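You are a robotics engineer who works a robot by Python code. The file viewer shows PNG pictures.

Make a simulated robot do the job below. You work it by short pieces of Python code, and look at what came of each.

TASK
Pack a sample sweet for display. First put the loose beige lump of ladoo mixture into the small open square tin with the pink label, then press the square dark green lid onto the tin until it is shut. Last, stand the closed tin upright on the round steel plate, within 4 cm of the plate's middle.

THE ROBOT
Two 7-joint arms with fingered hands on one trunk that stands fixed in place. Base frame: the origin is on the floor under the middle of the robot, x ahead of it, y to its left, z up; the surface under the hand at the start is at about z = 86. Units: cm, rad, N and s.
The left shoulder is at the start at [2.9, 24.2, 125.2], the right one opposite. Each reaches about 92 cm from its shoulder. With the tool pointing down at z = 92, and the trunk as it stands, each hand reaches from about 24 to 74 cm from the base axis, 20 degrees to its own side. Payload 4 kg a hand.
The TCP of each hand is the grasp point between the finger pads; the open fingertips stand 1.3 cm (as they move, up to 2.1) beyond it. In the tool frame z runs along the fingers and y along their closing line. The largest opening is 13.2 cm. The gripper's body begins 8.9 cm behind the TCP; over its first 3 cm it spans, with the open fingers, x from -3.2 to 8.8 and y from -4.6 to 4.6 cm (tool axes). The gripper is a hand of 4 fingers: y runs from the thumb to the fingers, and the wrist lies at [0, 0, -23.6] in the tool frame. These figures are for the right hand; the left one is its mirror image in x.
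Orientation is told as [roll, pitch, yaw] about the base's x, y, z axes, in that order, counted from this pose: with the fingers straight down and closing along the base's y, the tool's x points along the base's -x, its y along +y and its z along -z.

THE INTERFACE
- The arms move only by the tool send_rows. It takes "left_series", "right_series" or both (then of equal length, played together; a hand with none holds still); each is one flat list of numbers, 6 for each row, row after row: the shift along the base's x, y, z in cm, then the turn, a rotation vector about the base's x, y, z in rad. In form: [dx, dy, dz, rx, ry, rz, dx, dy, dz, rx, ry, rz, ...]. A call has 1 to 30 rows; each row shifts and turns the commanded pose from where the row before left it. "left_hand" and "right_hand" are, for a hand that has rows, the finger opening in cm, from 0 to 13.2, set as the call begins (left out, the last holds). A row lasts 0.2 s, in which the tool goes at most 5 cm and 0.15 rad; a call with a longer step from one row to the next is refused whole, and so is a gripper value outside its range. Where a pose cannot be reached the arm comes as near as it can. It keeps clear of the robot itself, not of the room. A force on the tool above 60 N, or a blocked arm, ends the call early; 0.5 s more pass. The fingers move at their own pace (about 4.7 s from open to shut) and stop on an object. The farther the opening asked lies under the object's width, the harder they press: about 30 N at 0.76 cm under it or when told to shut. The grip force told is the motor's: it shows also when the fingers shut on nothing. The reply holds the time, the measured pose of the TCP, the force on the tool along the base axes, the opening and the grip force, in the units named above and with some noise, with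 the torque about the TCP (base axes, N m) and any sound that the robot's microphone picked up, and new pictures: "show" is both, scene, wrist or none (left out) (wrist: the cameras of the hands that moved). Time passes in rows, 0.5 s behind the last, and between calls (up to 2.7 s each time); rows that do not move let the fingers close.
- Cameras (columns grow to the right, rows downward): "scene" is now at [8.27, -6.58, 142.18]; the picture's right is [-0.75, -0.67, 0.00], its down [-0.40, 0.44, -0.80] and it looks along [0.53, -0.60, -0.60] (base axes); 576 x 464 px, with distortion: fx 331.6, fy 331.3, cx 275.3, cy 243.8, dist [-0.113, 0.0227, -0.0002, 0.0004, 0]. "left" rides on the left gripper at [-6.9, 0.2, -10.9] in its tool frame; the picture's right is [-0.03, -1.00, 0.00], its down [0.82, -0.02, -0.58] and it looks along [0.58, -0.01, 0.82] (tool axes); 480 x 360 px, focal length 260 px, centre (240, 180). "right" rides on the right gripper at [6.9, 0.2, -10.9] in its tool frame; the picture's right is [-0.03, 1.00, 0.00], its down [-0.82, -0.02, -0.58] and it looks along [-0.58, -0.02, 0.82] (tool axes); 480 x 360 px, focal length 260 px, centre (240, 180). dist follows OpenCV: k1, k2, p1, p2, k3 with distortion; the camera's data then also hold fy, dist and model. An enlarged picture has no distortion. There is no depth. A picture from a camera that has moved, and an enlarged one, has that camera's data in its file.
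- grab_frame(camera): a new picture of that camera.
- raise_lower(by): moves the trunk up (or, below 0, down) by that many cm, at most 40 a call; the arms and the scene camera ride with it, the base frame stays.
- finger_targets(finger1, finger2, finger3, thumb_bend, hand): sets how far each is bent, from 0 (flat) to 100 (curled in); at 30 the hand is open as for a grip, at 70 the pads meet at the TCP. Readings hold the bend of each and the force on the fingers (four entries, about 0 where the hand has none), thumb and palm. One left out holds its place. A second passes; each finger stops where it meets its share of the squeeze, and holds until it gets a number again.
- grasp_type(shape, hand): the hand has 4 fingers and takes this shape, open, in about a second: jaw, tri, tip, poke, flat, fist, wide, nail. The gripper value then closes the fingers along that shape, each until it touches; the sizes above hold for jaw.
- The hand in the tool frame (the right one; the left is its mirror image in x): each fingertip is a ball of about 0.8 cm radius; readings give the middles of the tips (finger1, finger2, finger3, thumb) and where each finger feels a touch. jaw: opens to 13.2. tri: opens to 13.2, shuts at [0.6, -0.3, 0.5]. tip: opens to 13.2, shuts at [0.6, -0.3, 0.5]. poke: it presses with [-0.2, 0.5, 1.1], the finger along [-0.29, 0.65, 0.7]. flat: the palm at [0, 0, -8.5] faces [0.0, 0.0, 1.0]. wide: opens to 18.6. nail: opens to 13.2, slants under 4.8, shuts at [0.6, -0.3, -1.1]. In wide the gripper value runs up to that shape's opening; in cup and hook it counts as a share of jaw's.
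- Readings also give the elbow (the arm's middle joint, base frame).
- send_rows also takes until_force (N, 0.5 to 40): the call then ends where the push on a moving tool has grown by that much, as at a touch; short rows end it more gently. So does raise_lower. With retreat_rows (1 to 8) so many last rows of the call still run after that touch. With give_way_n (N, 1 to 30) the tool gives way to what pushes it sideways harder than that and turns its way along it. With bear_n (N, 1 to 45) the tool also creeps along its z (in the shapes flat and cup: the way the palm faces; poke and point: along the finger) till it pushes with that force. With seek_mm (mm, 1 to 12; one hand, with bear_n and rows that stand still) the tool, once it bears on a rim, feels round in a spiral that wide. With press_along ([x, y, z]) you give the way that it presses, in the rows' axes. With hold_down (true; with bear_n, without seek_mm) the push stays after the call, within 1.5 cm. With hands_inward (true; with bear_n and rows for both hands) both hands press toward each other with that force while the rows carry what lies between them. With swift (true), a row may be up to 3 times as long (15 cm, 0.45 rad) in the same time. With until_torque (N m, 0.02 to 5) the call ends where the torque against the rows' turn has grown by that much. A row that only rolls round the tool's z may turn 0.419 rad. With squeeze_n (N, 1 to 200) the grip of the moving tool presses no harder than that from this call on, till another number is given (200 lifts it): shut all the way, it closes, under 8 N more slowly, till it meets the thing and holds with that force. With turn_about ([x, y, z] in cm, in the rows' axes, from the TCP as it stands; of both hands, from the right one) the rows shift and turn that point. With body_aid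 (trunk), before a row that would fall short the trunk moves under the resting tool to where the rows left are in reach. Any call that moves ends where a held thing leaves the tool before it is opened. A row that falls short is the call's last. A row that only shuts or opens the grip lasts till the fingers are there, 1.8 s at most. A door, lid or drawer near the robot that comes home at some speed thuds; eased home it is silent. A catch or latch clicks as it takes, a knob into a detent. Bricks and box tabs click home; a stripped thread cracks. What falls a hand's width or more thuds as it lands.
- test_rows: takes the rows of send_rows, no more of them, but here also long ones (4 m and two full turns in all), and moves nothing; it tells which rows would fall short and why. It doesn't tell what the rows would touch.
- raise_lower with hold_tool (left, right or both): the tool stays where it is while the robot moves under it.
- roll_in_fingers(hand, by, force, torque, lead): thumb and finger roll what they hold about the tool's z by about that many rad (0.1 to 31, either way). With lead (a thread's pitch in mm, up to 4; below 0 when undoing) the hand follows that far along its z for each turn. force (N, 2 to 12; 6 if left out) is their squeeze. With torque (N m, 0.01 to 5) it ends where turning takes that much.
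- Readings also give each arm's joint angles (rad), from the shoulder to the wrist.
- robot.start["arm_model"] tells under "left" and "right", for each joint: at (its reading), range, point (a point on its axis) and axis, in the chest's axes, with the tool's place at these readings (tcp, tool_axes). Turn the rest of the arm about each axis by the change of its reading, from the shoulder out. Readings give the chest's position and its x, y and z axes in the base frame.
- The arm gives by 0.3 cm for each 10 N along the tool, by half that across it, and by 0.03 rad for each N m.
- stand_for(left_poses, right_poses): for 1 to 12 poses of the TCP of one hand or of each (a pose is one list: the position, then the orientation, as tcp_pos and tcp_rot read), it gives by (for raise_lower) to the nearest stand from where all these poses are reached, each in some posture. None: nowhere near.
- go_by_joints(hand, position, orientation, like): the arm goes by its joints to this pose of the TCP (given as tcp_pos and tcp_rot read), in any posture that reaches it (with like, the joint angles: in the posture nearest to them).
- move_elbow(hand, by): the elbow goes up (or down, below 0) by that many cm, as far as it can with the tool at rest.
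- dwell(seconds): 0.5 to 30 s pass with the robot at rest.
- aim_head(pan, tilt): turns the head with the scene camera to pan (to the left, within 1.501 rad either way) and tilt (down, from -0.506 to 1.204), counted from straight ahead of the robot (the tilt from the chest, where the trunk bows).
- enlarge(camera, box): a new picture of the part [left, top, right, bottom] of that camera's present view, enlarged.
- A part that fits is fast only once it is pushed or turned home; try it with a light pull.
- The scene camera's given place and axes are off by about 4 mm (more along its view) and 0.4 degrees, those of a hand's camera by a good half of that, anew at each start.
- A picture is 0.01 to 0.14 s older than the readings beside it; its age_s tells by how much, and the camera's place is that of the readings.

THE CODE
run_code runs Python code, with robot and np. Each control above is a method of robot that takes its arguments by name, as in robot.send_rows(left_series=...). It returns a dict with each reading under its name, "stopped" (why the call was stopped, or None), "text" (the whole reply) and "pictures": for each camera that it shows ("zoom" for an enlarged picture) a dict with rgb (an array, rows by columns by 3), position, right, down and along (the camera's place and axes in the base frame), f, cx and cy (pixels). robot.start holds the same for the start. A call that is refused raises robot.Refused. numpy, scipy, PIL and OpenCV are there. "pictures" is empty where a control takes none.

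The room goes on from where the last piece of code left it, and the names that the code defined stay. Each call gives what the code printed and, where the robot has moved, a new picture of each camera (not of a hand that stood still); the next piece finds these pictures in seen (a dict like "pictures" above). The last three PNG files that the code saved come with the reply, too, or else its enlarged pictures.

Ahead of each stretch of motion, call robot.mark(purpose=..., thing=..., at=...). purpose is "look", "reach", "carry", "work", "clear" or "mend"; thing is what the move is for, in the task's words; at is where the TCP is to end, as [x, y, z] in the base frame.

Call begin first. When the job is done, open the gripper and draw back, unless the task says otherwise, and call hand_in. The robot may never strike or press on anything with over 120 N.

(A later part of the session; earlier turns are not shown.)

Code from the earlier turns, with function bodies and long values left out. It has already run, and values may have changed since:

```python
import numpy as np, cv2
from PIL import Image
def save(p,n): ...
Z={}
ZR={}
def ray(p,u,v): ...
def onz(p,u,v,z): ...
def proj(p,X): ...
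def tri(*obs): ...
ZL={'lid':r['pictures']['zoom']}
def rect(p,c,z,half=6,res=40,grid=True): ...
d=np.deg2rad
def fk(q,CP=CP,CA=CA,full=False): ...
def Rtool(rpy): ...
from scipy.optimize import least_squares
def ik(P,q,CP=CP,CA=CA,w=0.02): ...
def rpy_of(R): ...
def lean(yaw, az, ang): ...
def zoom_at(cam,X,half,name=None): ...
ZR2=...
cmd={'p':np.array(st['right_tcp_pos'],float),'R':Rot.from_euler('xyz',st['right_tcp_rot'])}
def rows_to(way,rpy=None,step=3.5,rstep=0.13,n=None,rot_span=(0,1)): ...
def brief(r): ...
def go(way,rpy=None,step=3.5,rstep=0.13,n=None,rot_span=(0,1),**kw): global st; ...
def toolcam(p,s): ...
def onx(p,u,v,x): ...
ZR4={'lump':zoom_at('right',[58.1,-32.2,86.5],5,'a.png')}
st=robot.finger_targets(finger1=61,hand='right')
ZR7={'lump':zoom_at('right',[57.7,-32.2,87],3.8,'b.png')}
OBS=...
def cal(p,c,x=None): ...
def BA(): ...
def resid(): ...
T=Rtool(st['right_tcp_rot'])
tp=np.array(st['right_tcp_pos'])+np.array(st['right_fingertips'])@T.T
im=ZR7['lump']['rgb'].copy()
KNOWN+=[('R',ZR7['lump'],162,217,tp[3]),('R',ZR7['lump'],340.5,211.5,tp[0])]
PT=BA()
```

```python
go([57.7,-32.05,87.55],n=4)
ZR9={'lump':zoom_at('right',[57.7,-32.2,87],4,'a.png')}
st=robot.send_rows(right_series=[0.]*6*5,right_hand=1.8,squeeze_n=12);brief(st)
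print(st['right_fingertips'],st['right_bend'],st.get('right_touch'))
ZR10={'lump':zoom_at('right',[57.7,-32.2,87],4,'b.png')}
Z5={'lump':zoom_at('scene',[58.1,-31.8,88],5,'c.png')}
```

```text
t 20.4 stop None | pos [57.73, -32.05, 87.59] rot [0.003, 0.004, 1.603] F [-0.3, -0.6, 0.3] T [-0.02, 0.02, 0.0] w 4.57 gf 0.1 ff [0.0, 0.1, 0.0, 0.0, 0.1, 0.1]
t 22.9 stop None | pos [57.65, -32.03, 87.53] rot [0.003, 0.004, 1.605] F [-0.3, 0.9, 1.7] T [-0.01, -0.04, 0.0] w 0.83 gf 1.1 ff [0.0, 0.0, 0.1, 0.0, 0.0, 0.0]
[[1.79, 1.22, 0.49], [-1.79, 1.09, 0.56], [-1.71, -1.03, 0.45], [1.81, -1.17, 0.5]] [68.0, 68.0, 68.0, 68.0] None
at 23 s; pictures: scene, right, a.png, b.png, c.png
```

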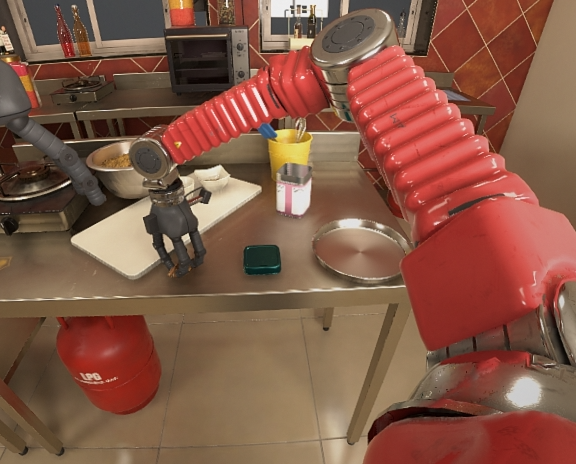

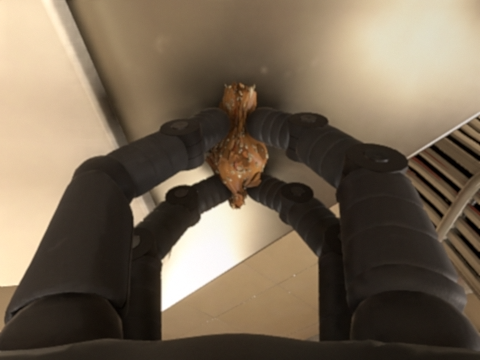

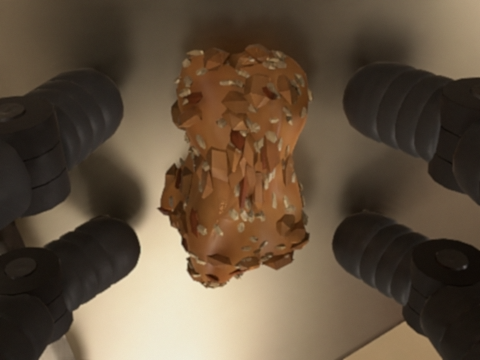

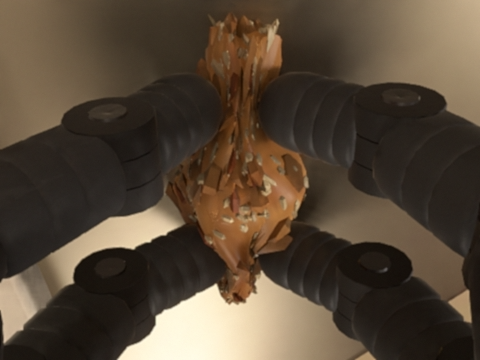

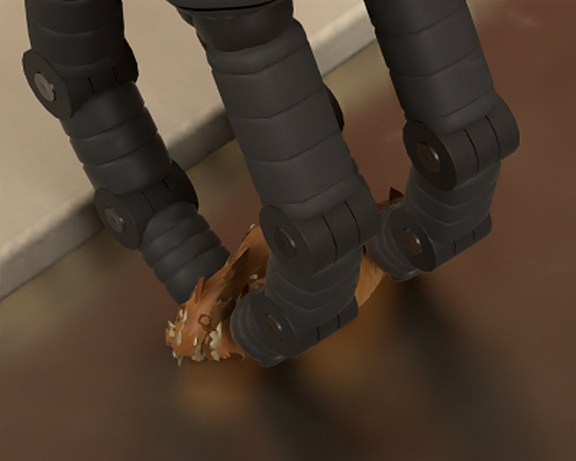

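```python
robot.mark(purpose='carry',thing='lump of ladoo mixture',at=[56,-65.8,96.3])
go([57.7,-32.1,92.0],n=7)
print(st['right_fingertips'],st['right_bend'])
ZR11={'lump':zoom_at('right',[57.7,-32.2,91],5,'a.png')}
Z6={'lump':zoom_at('scene',[57.7,-32.2,90],6,'b.png')}
```

```text
t 24.6 stop None | pos [57.54, -32.16, 92.1] rot [0.001, 0.004, 1.605] F [-0.1, -0.1, -0.3] T [-0.03, 0.02, -0.02] w 0.8 gf 0.6 ff [0.0, 0.0, 0.0, 0.1, 0.1, 0.0]
[[1.79, 1.22, 0.49], [-1.79, 1.09, 0.56], [-1.76, -1.16, 0.39], [1.83, -1.13, 0.63]] [68.0, 68.0, 68.0, 68.0]
at 25 s; pictures: scene, right, a.png, b.png
```

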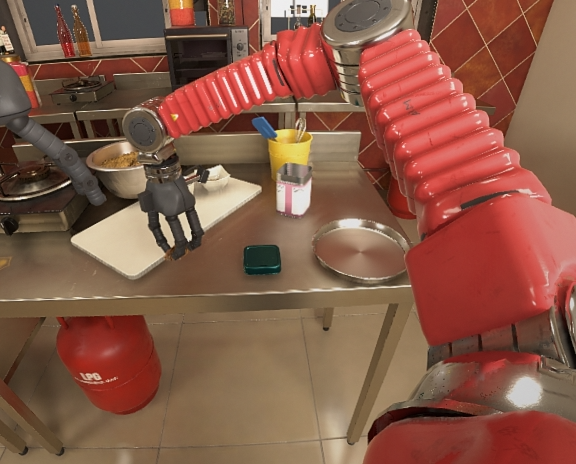

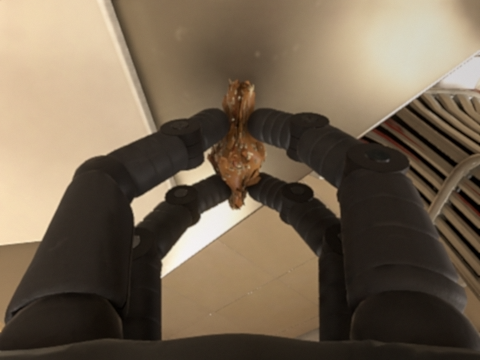

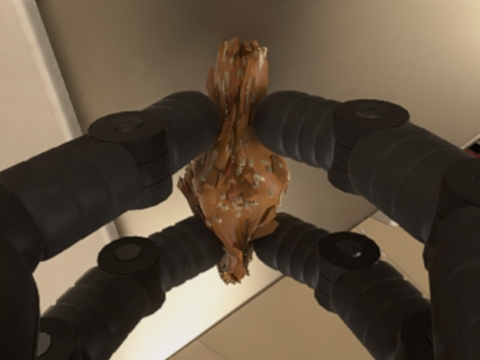

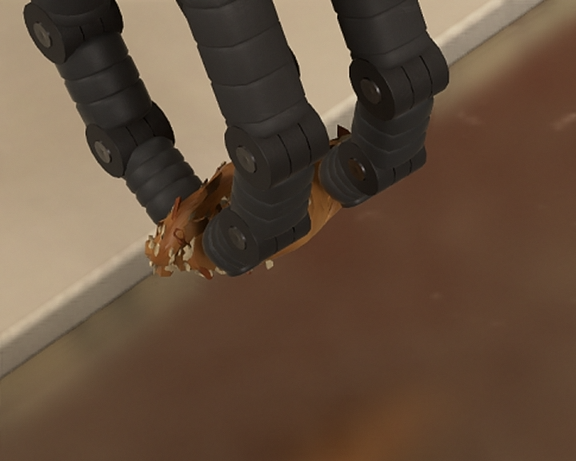

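```python
tc=toolcam(cal(ZR11['lump'],'R'),st);ts=toolcam(cal(Z6['lump'],'S'),st)
print('tail',tri((tc,234,278),(ts,151,246)))
for z in (-0.5,0.5,1.4): print(z,onz(tc,238,40,z),onz(tc,234,283,z),onz(tc,208,75,z),onz(tc,268,70,z))
ZT={'tin':zoom_at('scene',[56,-65.7,92],8,'b.png')}
def rsq(cx,cy,z,w,r,yaw,n=12):
    pts=[]
    for k,(sx,sy) in enumerate([(1,1),(-1,1),(-1,-1),(1,-1)]):
        for a in np.linspace(0,np.pi/2,n)+k*np.pi/2:
            pts.append([sx*(w/2-r)+r*np.cos(a),sy*(w/2-r)+r*np.sin(a)])
    pts=np.array(pts+[pts[0]]);c,s=np.cos(yaw),np.sin(yaw)
    return np.c_[cx+c*pts[:,0]-s*pts[:,1],cy+s*pts[:,0]+c*pts[:,1],np.full(len(pts),z)]
def sdf(X,cx,cy,w,r,yaw):
    c,s=np.cos(yaw),np.sin(yaw);x=X[:,0]-cx;y=X[:,1]-cy
    q=np.abs(np.c_[c*x+s*y,-s*x+c*y])-(w/2-r)
    return np.linalg.norm(np.maximum(q,0),axis=1)+np.minimum(q.max(1),0)-r
# rim points read off the earlier top views (z=97.1, centre 56,-65)
def back(p,pts): return [tuple(proj(p,np.array([62-v/40,-59-u/40,97.1]))[0]) for u,v in pts]
RIM=[('S',Z['tin'],back(Z['tin'],[(150,86),(220,62),(290,40),(335,40),(362,80),(385,150),(410,225),(416,280),(360,322),(290,346),(215,370),(165,360),(135,295),(112,225),(90,150),(97,112)])),
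('R',ZR['tin'],back(ZR['tin'],[(160,126),(230,102),(300,81),(350,82),(380,125),(405,205),(430,285),(430,330),(370,364),(300,388),(225,411),(182,409),(150,350),(125,270),(102,195),(105,158)]))]
def fit_rim(RIM,x0):
    def f(x):
        return np.concatenate([sdf(np.array([onz(cal(p,c),u,v,x[2]) for u,v in pts]),x[0],x[1],x[3],x[4],x[5]) for c,p,pts in RIM])
    s=least_squares(f,x0);print(s.x,np.rad2deg(s.x[5]),'rms',s.fun.std());return s.x
TIN=fit_rim(RIM,[56,-65.7,97,7.1,1.3,d(17.5)])
def draw(p,curves,scale=2,col=(0,255,0)):
    im=cv2.resize(p['rgb'],None,fx=scale,fy=scale,interpolation=cv2.INTER_CUBIC)
    for C in curves: cv2.polylines(im,[np.round(proj(p,C)*scale*16).astype(np.int32)],False,col,1,cv2.LINE_AA,4)
    return im
Image.fromarray(draw(cal(ZT['tin'],'S'),[rsq(*TIN),rsq(TIN[0],TIN[1],86,TIN[3]+.2,TIN[4],TIN[5])])).save('b.png')
Image.fromarray(draw(cal(ZR2['tin'],'R'),[rsq(*TIN),rsq(TIN[0],TIN[1],86,TIN[3]+.2,TIN[4],TIN[5])])).save('a.png')
```

```text
tail (array([-3.41, -0.5 ,  0.68]), [0.1, 0.1])
-0.5 [ 4.102 -0.085 -0.5  ] [-2.448 -0.388 -0.5  ] [ 3.41  -0.735 -0.5  ] [ 3.48   0.523 -0.5  ]
0.5 [ 3.838 -0.094  0.5  ] [-3.352 -0.426  0.5  ] [ 3.078 -0.807  0.5  ] [3.155 0.574 0.5  ]
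1.4 [ 3.599 -0.101  1.4  ] [-4.165 -0.46   1.4  ] [ 2.779 -0.872  1.4  ] [2.862 0.619 1.4  ]
[ 56.07  -65.508  97.285   7.2     1.28    0.309] 17.73282548356403 rms 0.054244678564365975
at 25 s; pictures: b.png, a.png
```

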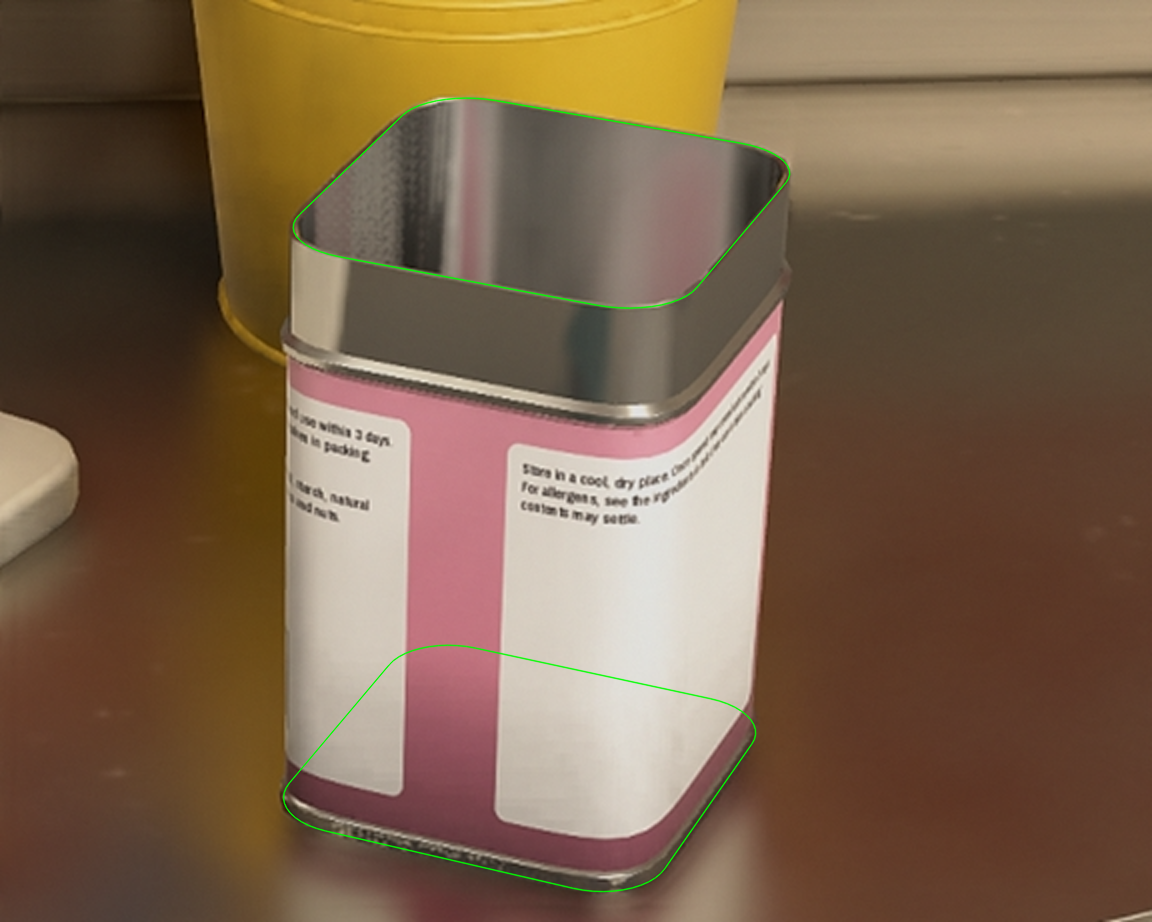

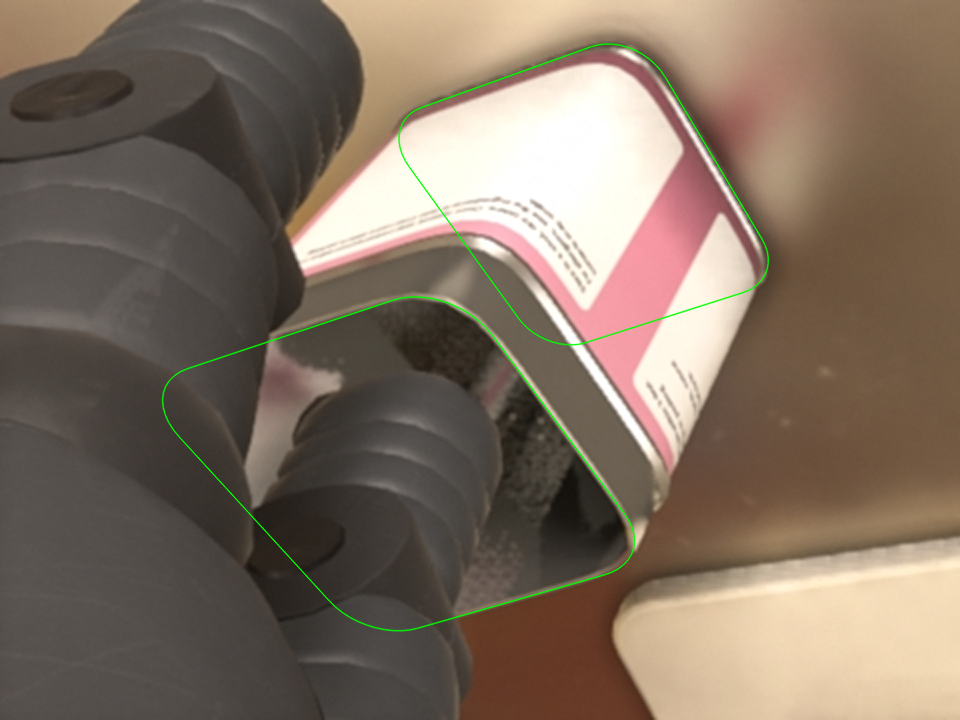

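```python
robot.mark(purpose='carry',thing='lump of ladoo mixture',at=[56.0,-65.25,98.1])
go([[57.2,-42,99],[56.4,-57,101.6],[56.0,-65.25,100.6]],[0,0,d(62.7)],step=2.8)
print(st['right_joint angles'],st['right_fingertips'])
ZR12={'tin':zoom_at('right',[56,-65.5,97.5],6.5,'a.png')}
Z7={'tin':zoom_at('scene',[56,-65.5,98],7,'b.png')}
Image.fromarray(draw(cal(ZR12['tin'],'R'),[rsq(*TIN)])).save('a.png')
```

```text
t 28.6 stop None | pos [55.88, -65.39, 100.58] rot [-0.003, -0.003, 1.093] F [0.1, 0.7, -0.4] T [0.02, 0.01, 0.0] w 0.8 gf 0.5 ff [0.1, 0.0, 0.1, 0.0, 0.0, 0.0]
[-0.932, 2.271, 0.614, 0.635, -0.949, 1.55, 0.072] [[1.79, 1.22, 0.49], [-1.79, 1.09, 0.56], [-1.76, -1.16, 0.39], [1.83, -1.13, 0.63]]
at 29 s; pictures: scene, right, b.png, a.png
```

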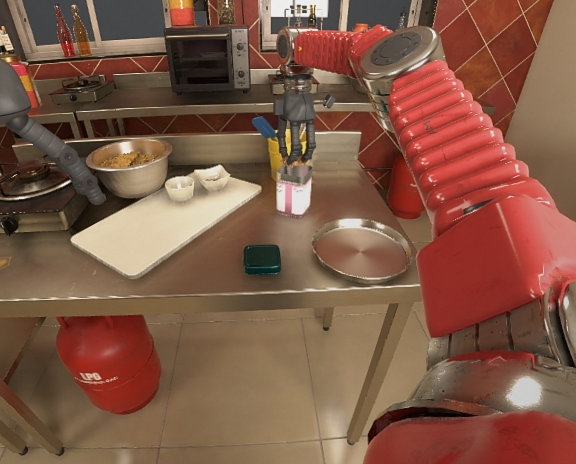

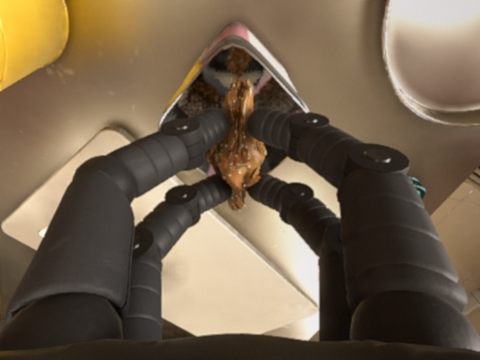

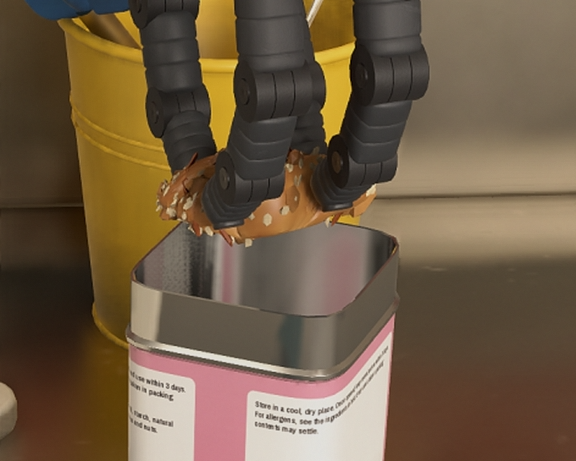

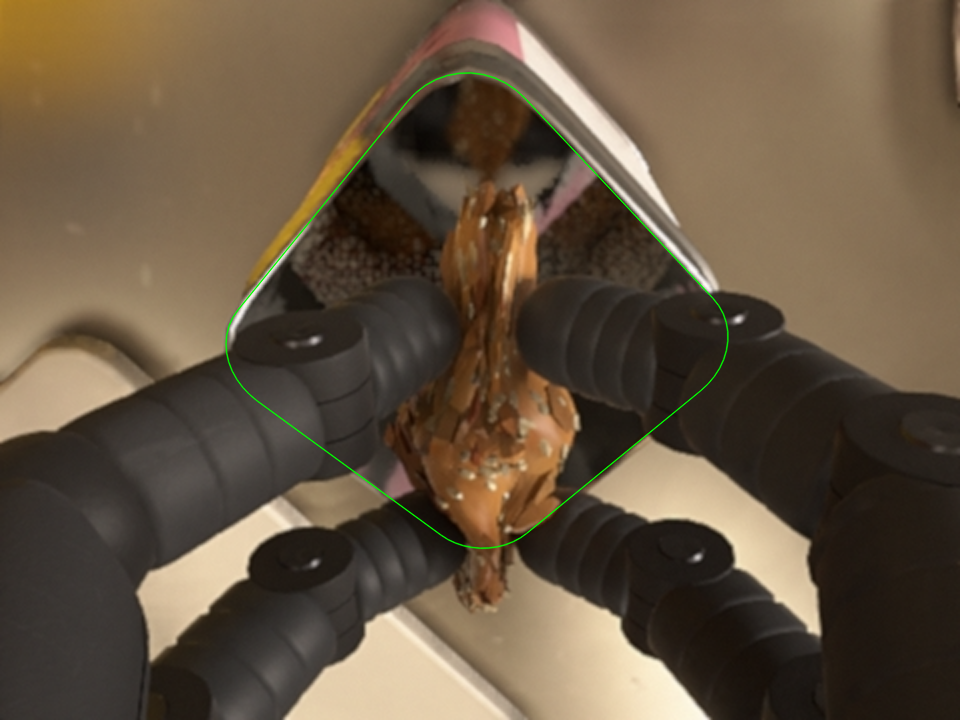

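```python
go([56.1,-65.2,98.25],n=4)
robot.mark(purpose='clear',thing='lump of ladoo mixture',at=[56.1,-65.2,98.95])
st=robot.send_rows(right_series=[0,0,.2,0,0,0, 0,0,.3,0,0,0, 0,0,.2,0,0,0, 0,0,0,0,0,0],right_hand=3.4);cmd['p']=cmd['p']+[0,0,.7];brief(st)
print(st['text'].split('head pan')[1], [l for l in st['text'].split('\n') if 'sound' in l])
ZR13={'tin':zoom_at('right',[56,-65.5,96],7.5,'a.png')}
Z8={'tin':zoom_at('scene',[56,-65.5,95],8,'b.png')}
```

```text
t 29.9 stop None | pos [56.14, -65.24, 98.23] rot [-0.002, -0.002, 1.094] F [-0.1, 0.1, -0.2] T [0.04, 0.04, -0.04] w 0.8 gf 0.2 ff [0.0, 0.0, 0.0, 0.0, 0.1, 0.1]
t 30.9 stop None | pos [56.08, -65.18, 99.04] rot [-0.004, -0.002, 1.094] F [-0.2, -0.3, 0.4] T [0.0, 0.03, 0.02] w 3.42 gf 0.1 ff [0.0, 0.0, 0.0, 0.0, 0.0, 0.0]
, tilt: [-0.841, 0.639] []
at 31 s; pictures: scene, right, a.png, b.png
```

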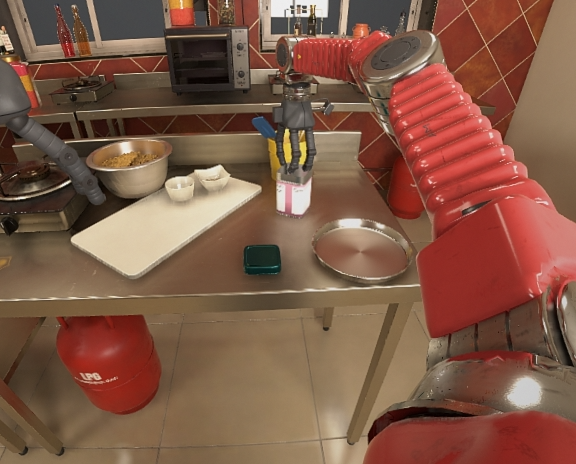

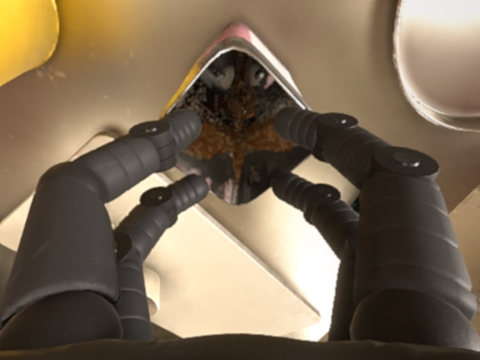

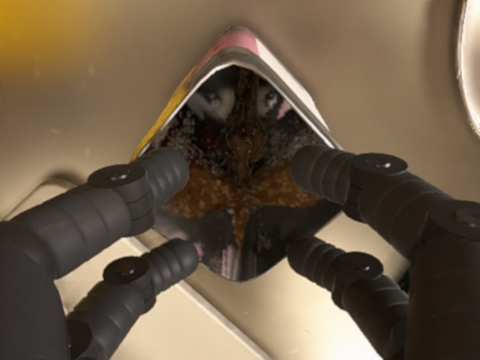

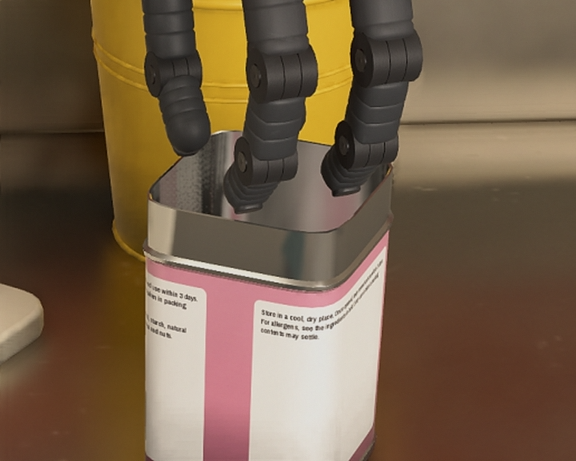

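```python
ZR13['tin2']=zoom_at('right',[56,-65.5,97],5.2)
im=draw(cal(ZR13['tin2'],'R'),[rsq(*TIN)]);im=(255*(im/255.)**0.6).astype(np.uint8)
Image.fromarray(im).save('a.png')
Z8['lid']=zoom_at('scene',[47.2,-44.4,87],5.5)
LID=np.array([47.25,-44.45,87.8,7.5,1.45,d(45)])
def lidcurves(L,h=1.85): return [rsq(L[0],L[1],L[2],L[3]-.3,L[4]-.15,L[5]),rsq(L[0],L[1],L[2]-h,*L[3:])]
Image.fromarray(np.hstack([rect(cal(q,c),(47,-44),87.75,half=6,res=45) for c,q in (('S',Z8['lid']),('R',ZR2['lid']),('L',ZL['lid']))])).save('b.png')
Image.fromarray(draw(cal(Z8['lid'],'S'),lidcurves(LID))).save('c.png')
```

```text
at 31 s; pictures: a.png, b.png, c.png
```

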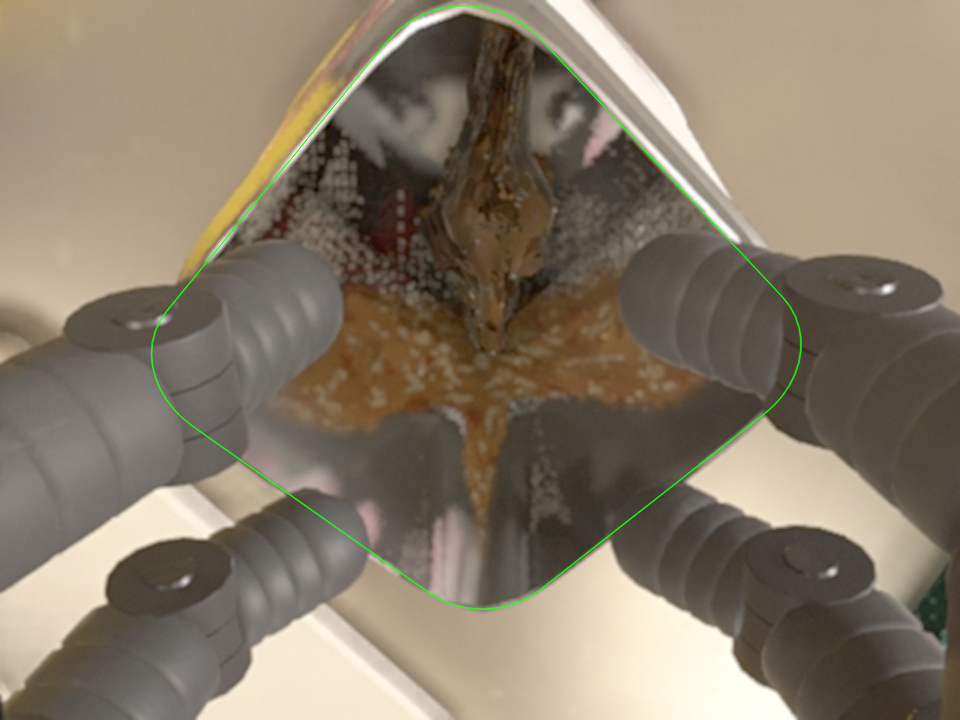

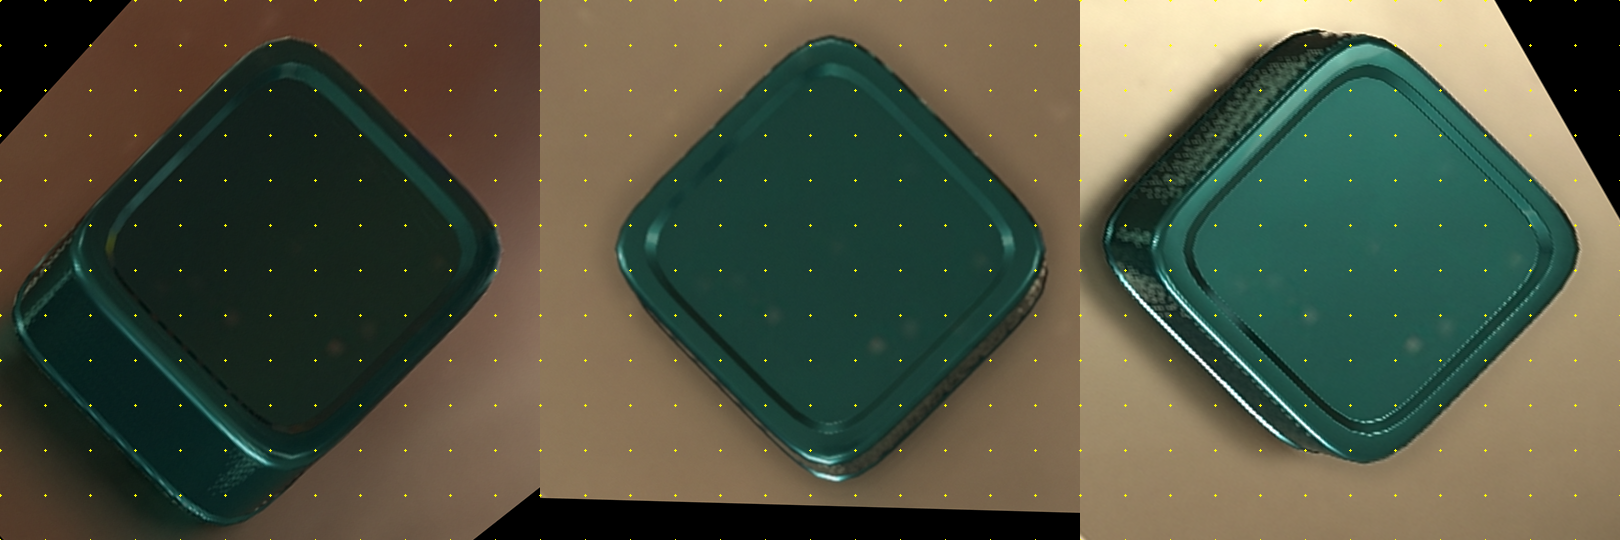

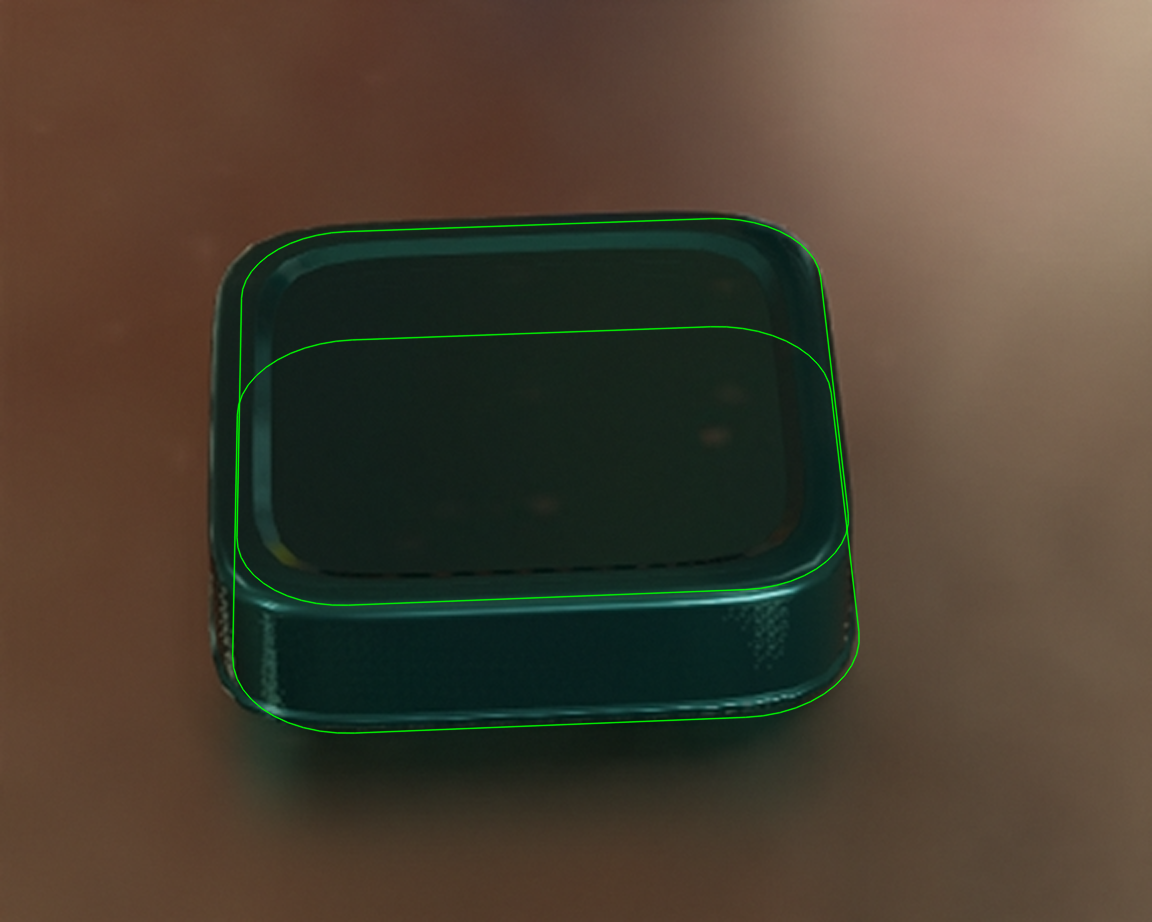

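```python
LID=np.array([47.5,-44.4,87.85,7.6,1.45,d(45.2)])
for z in (97,93):
    print(robot.test_rows(right_series=list(np.array([56.1,-65.5,z])-cmd['p'])+[0,0,d(-45)])['text'].split('\n')[0])
robot.mark(purpose='reach',thing='dark green lid',at=[47.5,-44.4,87.6])
go([[55.6,-64.2,102],[51,-53,101.5],[47.9,-45.4,96],[47.5,-44.4,91.5]],[0,0,d(45.2)],step=3.0,right_hand=10.0)
print(st['right_fingertips'])
ZR14={'lid':zoom_at('right',LID[:3],5.5)}
Image.fromarray(draw(cal(ZR14['lid'],'R'),lidcurves(LID))).save('a.png')
Image.fromarray(rect(cal(ZR14['lid'],'R'),(47,-44),87.75,half=6,res=60)).save('b.png')
```

```text
every row is in reach
every row is in reach
t 34.5 stop None | pos [47.38, -44.46, 91.58] rot [0.003, 0.0, 0.796] F [0.7, 0.2, -0.6] T [0.03, -0.01, 0.03] w 9.82 gf 0.0 ff [0.0, 0.0, 0.0, 0.0, 0.0, 0.1]
[[1.86, 5.7, 0.49], [-1.84, 5.71, 0.57], [-1.79, -5.81, 0.65], [1.82, -5.78, 0.46]]
at 34 s; pictures: scene, right, a.png, b.png
```

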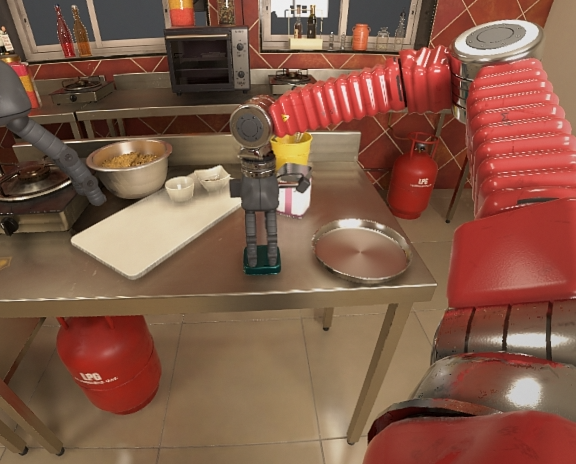

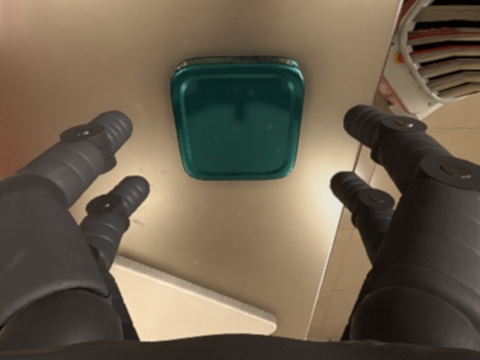

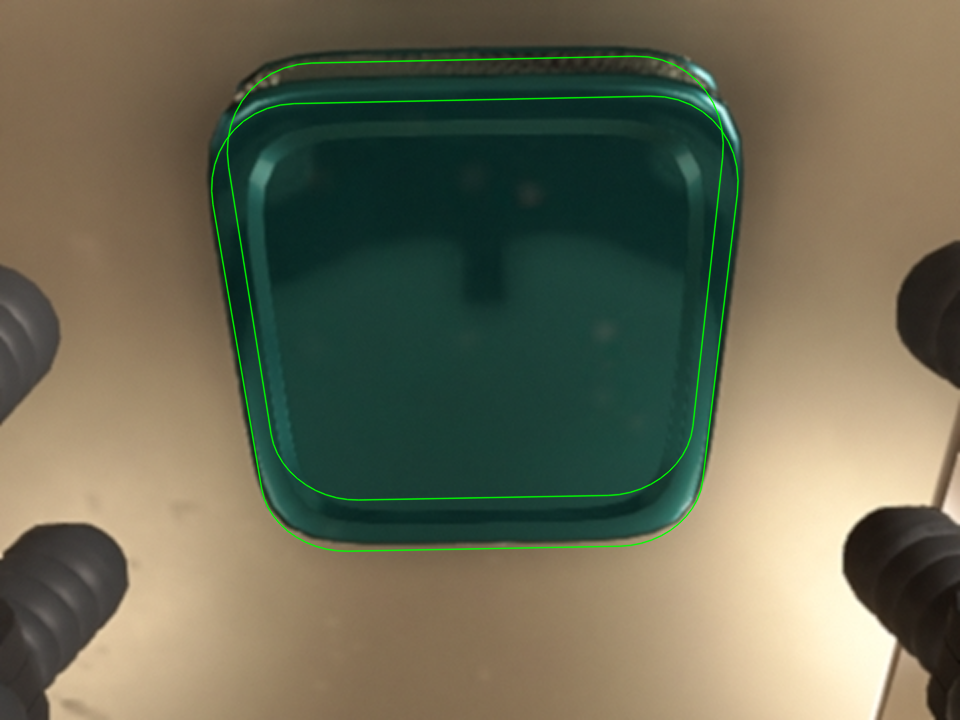

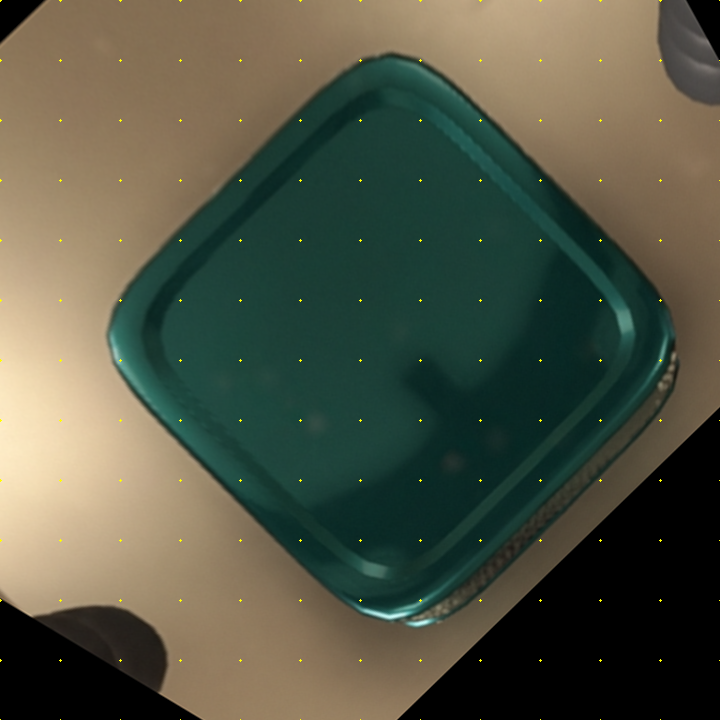

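```python
go([47.5,-44.43,87.62],[0,0,d(45.0)],n=5)
st=robot.send_rows(right_series=[0.]*6,right_hand=6.5,squeeze_n=25);brief(st)
print(st['right_fingertips'],st.get('right_touch'))
ZR15={'lid':zoom_at('right',LID[:3],6,'a.png')};st15=st
Z9={'lid':zoom_at('scene',LID[:3],6.5,'b.png')}
```

```text
t 35.8 stop None | pos [47.45, -44.4, 87.71] rot [0.003, 0.003, 0.786] F [0.4, 0.4, -0.1] T [-0.01, -0.01, 0.01] w 9.82 gf 0.1 ff [0.1, 0.0, 0.0, 0.0, 0.0, 0.0]
t 37.2 stop None | pos [47.49, -44.56, 87.63] rot [0.003, 0.003, 0.786] F [-0.9, 0.3, -0.5] T [0.0, -0.01, -0.02] w 7.44 gf 25.3 ff [21.2, 21.1, 22.6, 0.0, 19.2, 0.1]
[[1.86, 4.37, 0.5], [-1.78, 4.26, 0.52], [-1.78, -4.64, 0.43], [1.92, -4.7, 0.44]] [[1.75, 3.84, 0.5], [-1.72, 3.94, 0.48], [-1.74, -4.21, 0.48], [1.83, -4.18, 0.56]]
at 37 s; pictures: scene, right, a.png, b.png
```

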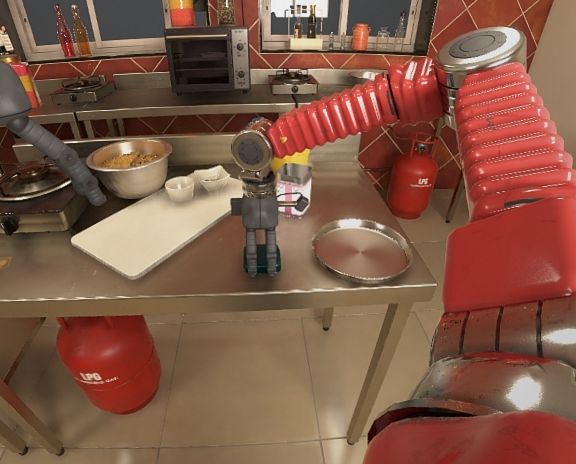

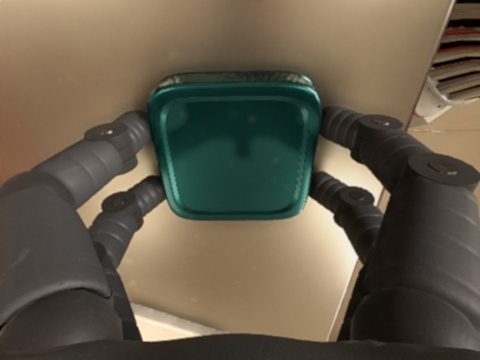

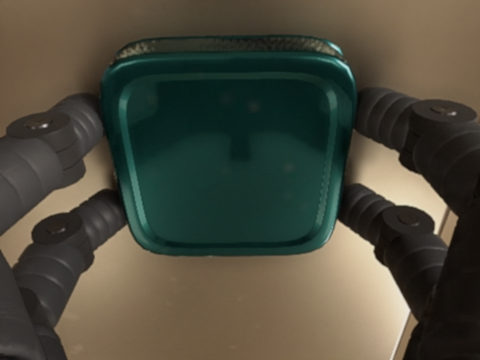

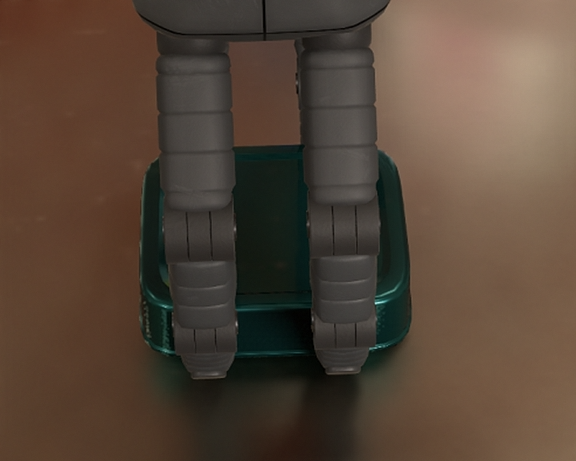

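```python
robot.mark(purpose='carry',thing='dark green lid',at=[56.05,-65.35,99.8])
go([[47.8,-45.2,92.5],[51.5,-54.5,100.8],[55.3,-63.5,101.2],[56.05,-65.33,99.8]],[0,0,d(17.7)],step=3.0)
print(st['right_fingertips'],st.get('right_touch'),st['right_joint angles'])
ZR16={'lid':zoom_at('right',[56.05,-65.5,98.5],6.5)};st16=st
Z10={'lid':zoom_at('scene',[56.05,-65.5,97.5],5.2)}
LH=np.array([56.07,-65.51,st['right_tcp_pos'][2]+0.22,7.6,1.45,d(17.7)])
Image.fromarray(draw(cal(ZR16['lid'],'R'),[])).save('a.png')
Image.fromarray(draw(cal(Z10['lid'],'S'),[])).save('b.png')
Image.fromarray(draw(cal(Z10['lid'],'S'),lidcurves(LH)+[rsq(*TIN)])).save('c.png')
```

```text
t 40.7 stop None | pos [55.93, -65.24, 99.9] rot [0.001, -0.002, 0.307] F [-1.0, 0.0, -0.3] T [-0.03, -0.03, 0.0] w 7.44 gf 24.9 ff [21.2, 21.0, 22.7, 0.0, 19.4, 0.0]
[[1.86, 4.37, 0.5], [-1.78, 4.26, 0.52], [-1.78, -4.64, 0.43], [1.92, -4.7, 0.44]] [[1.73, 3.93, 0.47], [-1.75, 3.9, 0.47], [-1.72, -4.19, 0.47], [1.85, -4.22, 0.42]] [-0.934, 2.274, 0.574, 0.646, -0.916, 1.524, 0.853]
at 41 s; pictures: scene, right, a.png, b.png, c.png
```

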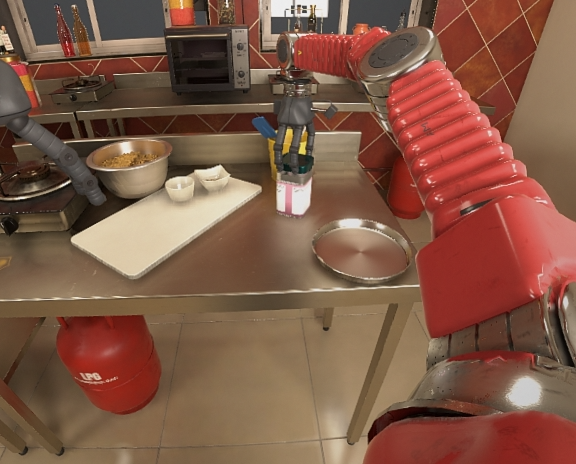

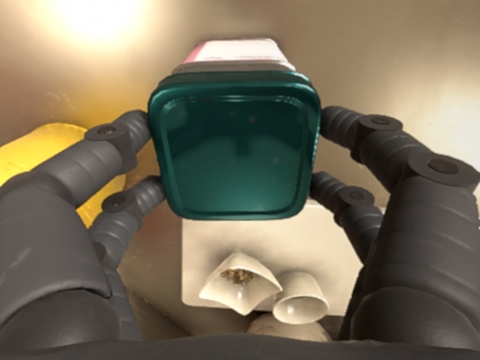

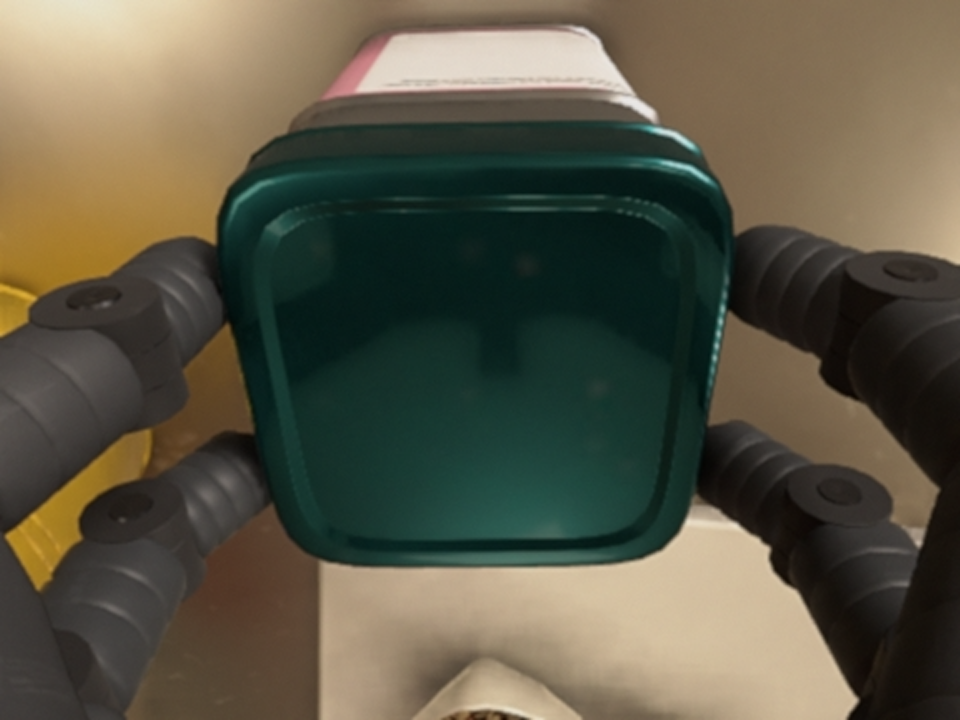

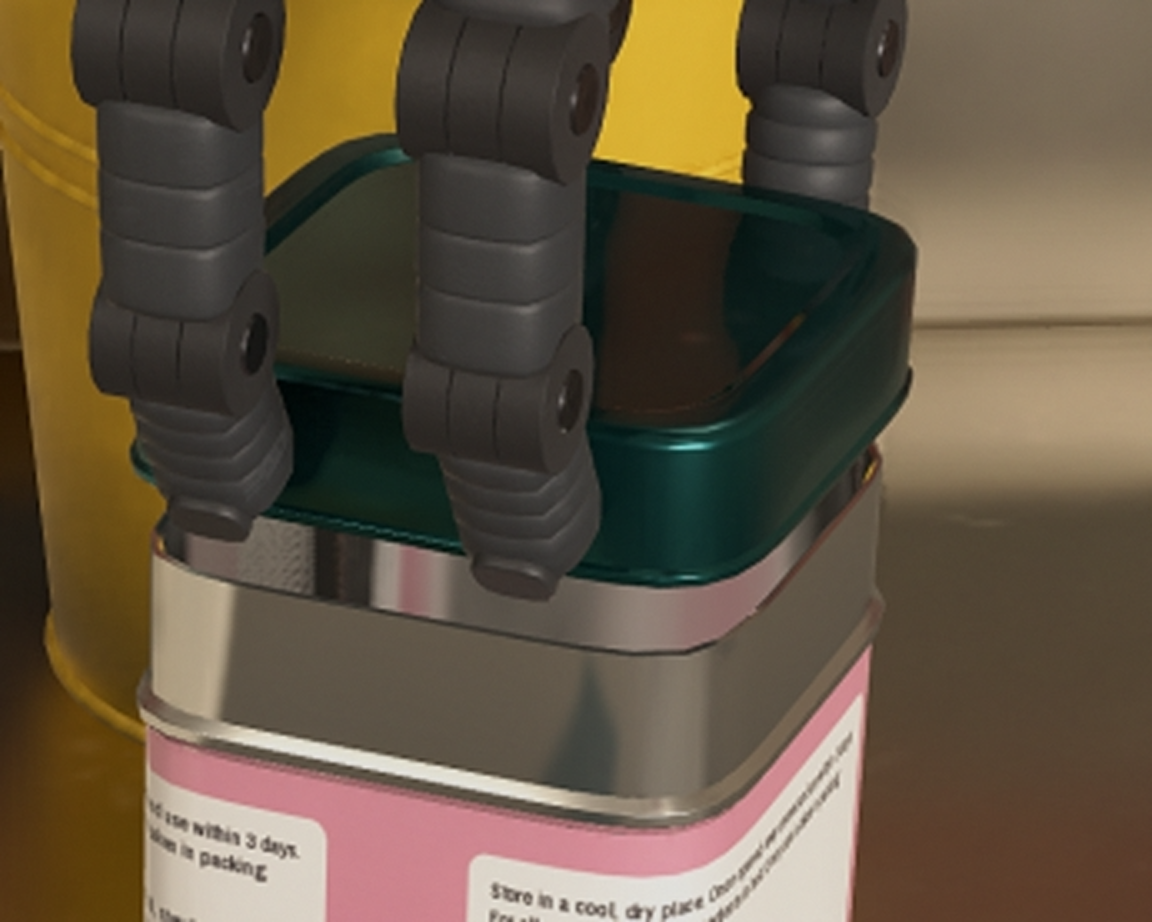

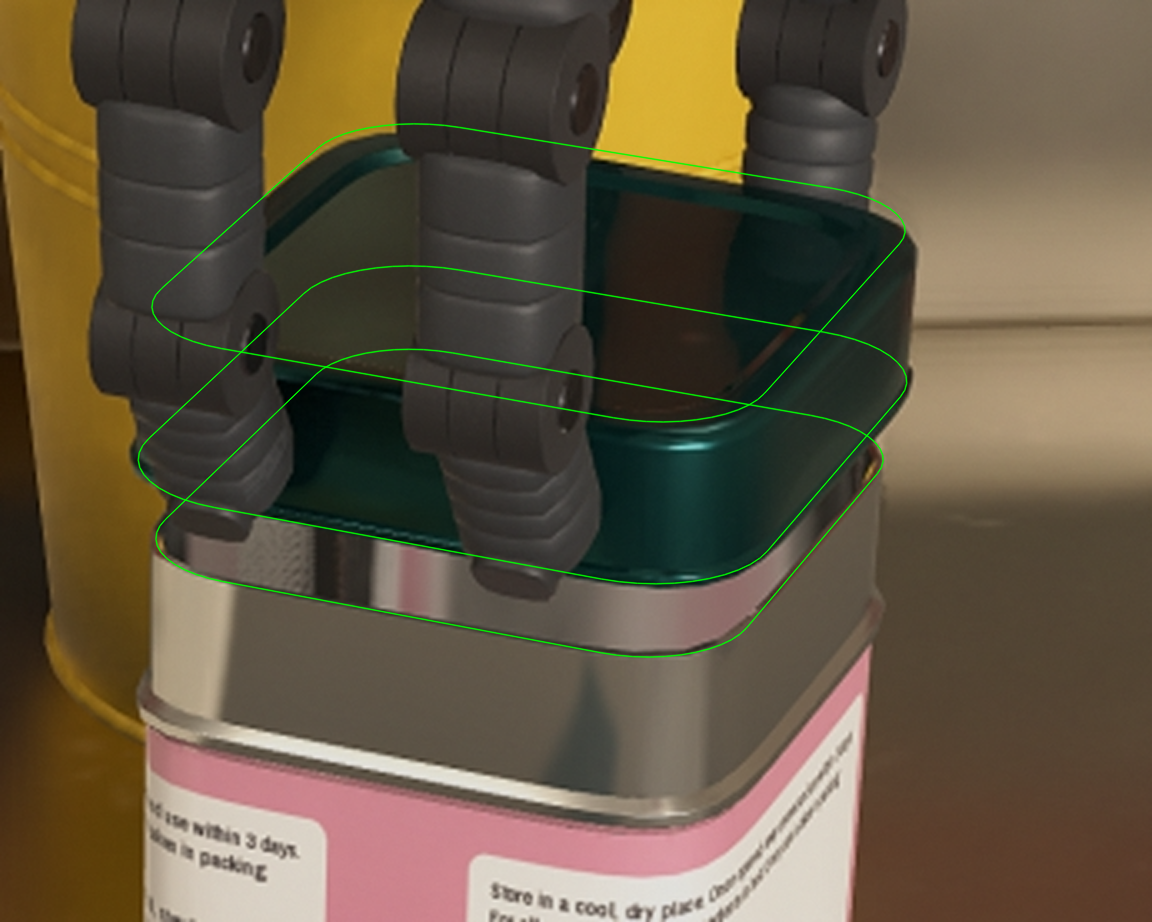

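```python
q=robot.enlarge(camera='right',box=[140,25,335,125])['pictures']['zoom'];ZR16['near']=q;qc=cal(q,'R')
im1=draw(qc,[],scale=3)
im2=draw(qc,[rsq(TIN[0],TIN[1],95.25,7.45,1.4,TIN[5]),rsq(TIN[0],TIN[1],86.15,7.4,1.4,TIN[5]),rsq(TIN[0],TIN[1],98.35,7.75,1.55,TIN[5]),rsq(TIN[0],TIN[1],99.85,7.55,1.45,TIN[5])],scale=3)
Image.fromarray(im1).save('a.png');Image.fromarray(im2).save('b.png')
```

```text
at 41 s; pictures: a.png, b.png
```

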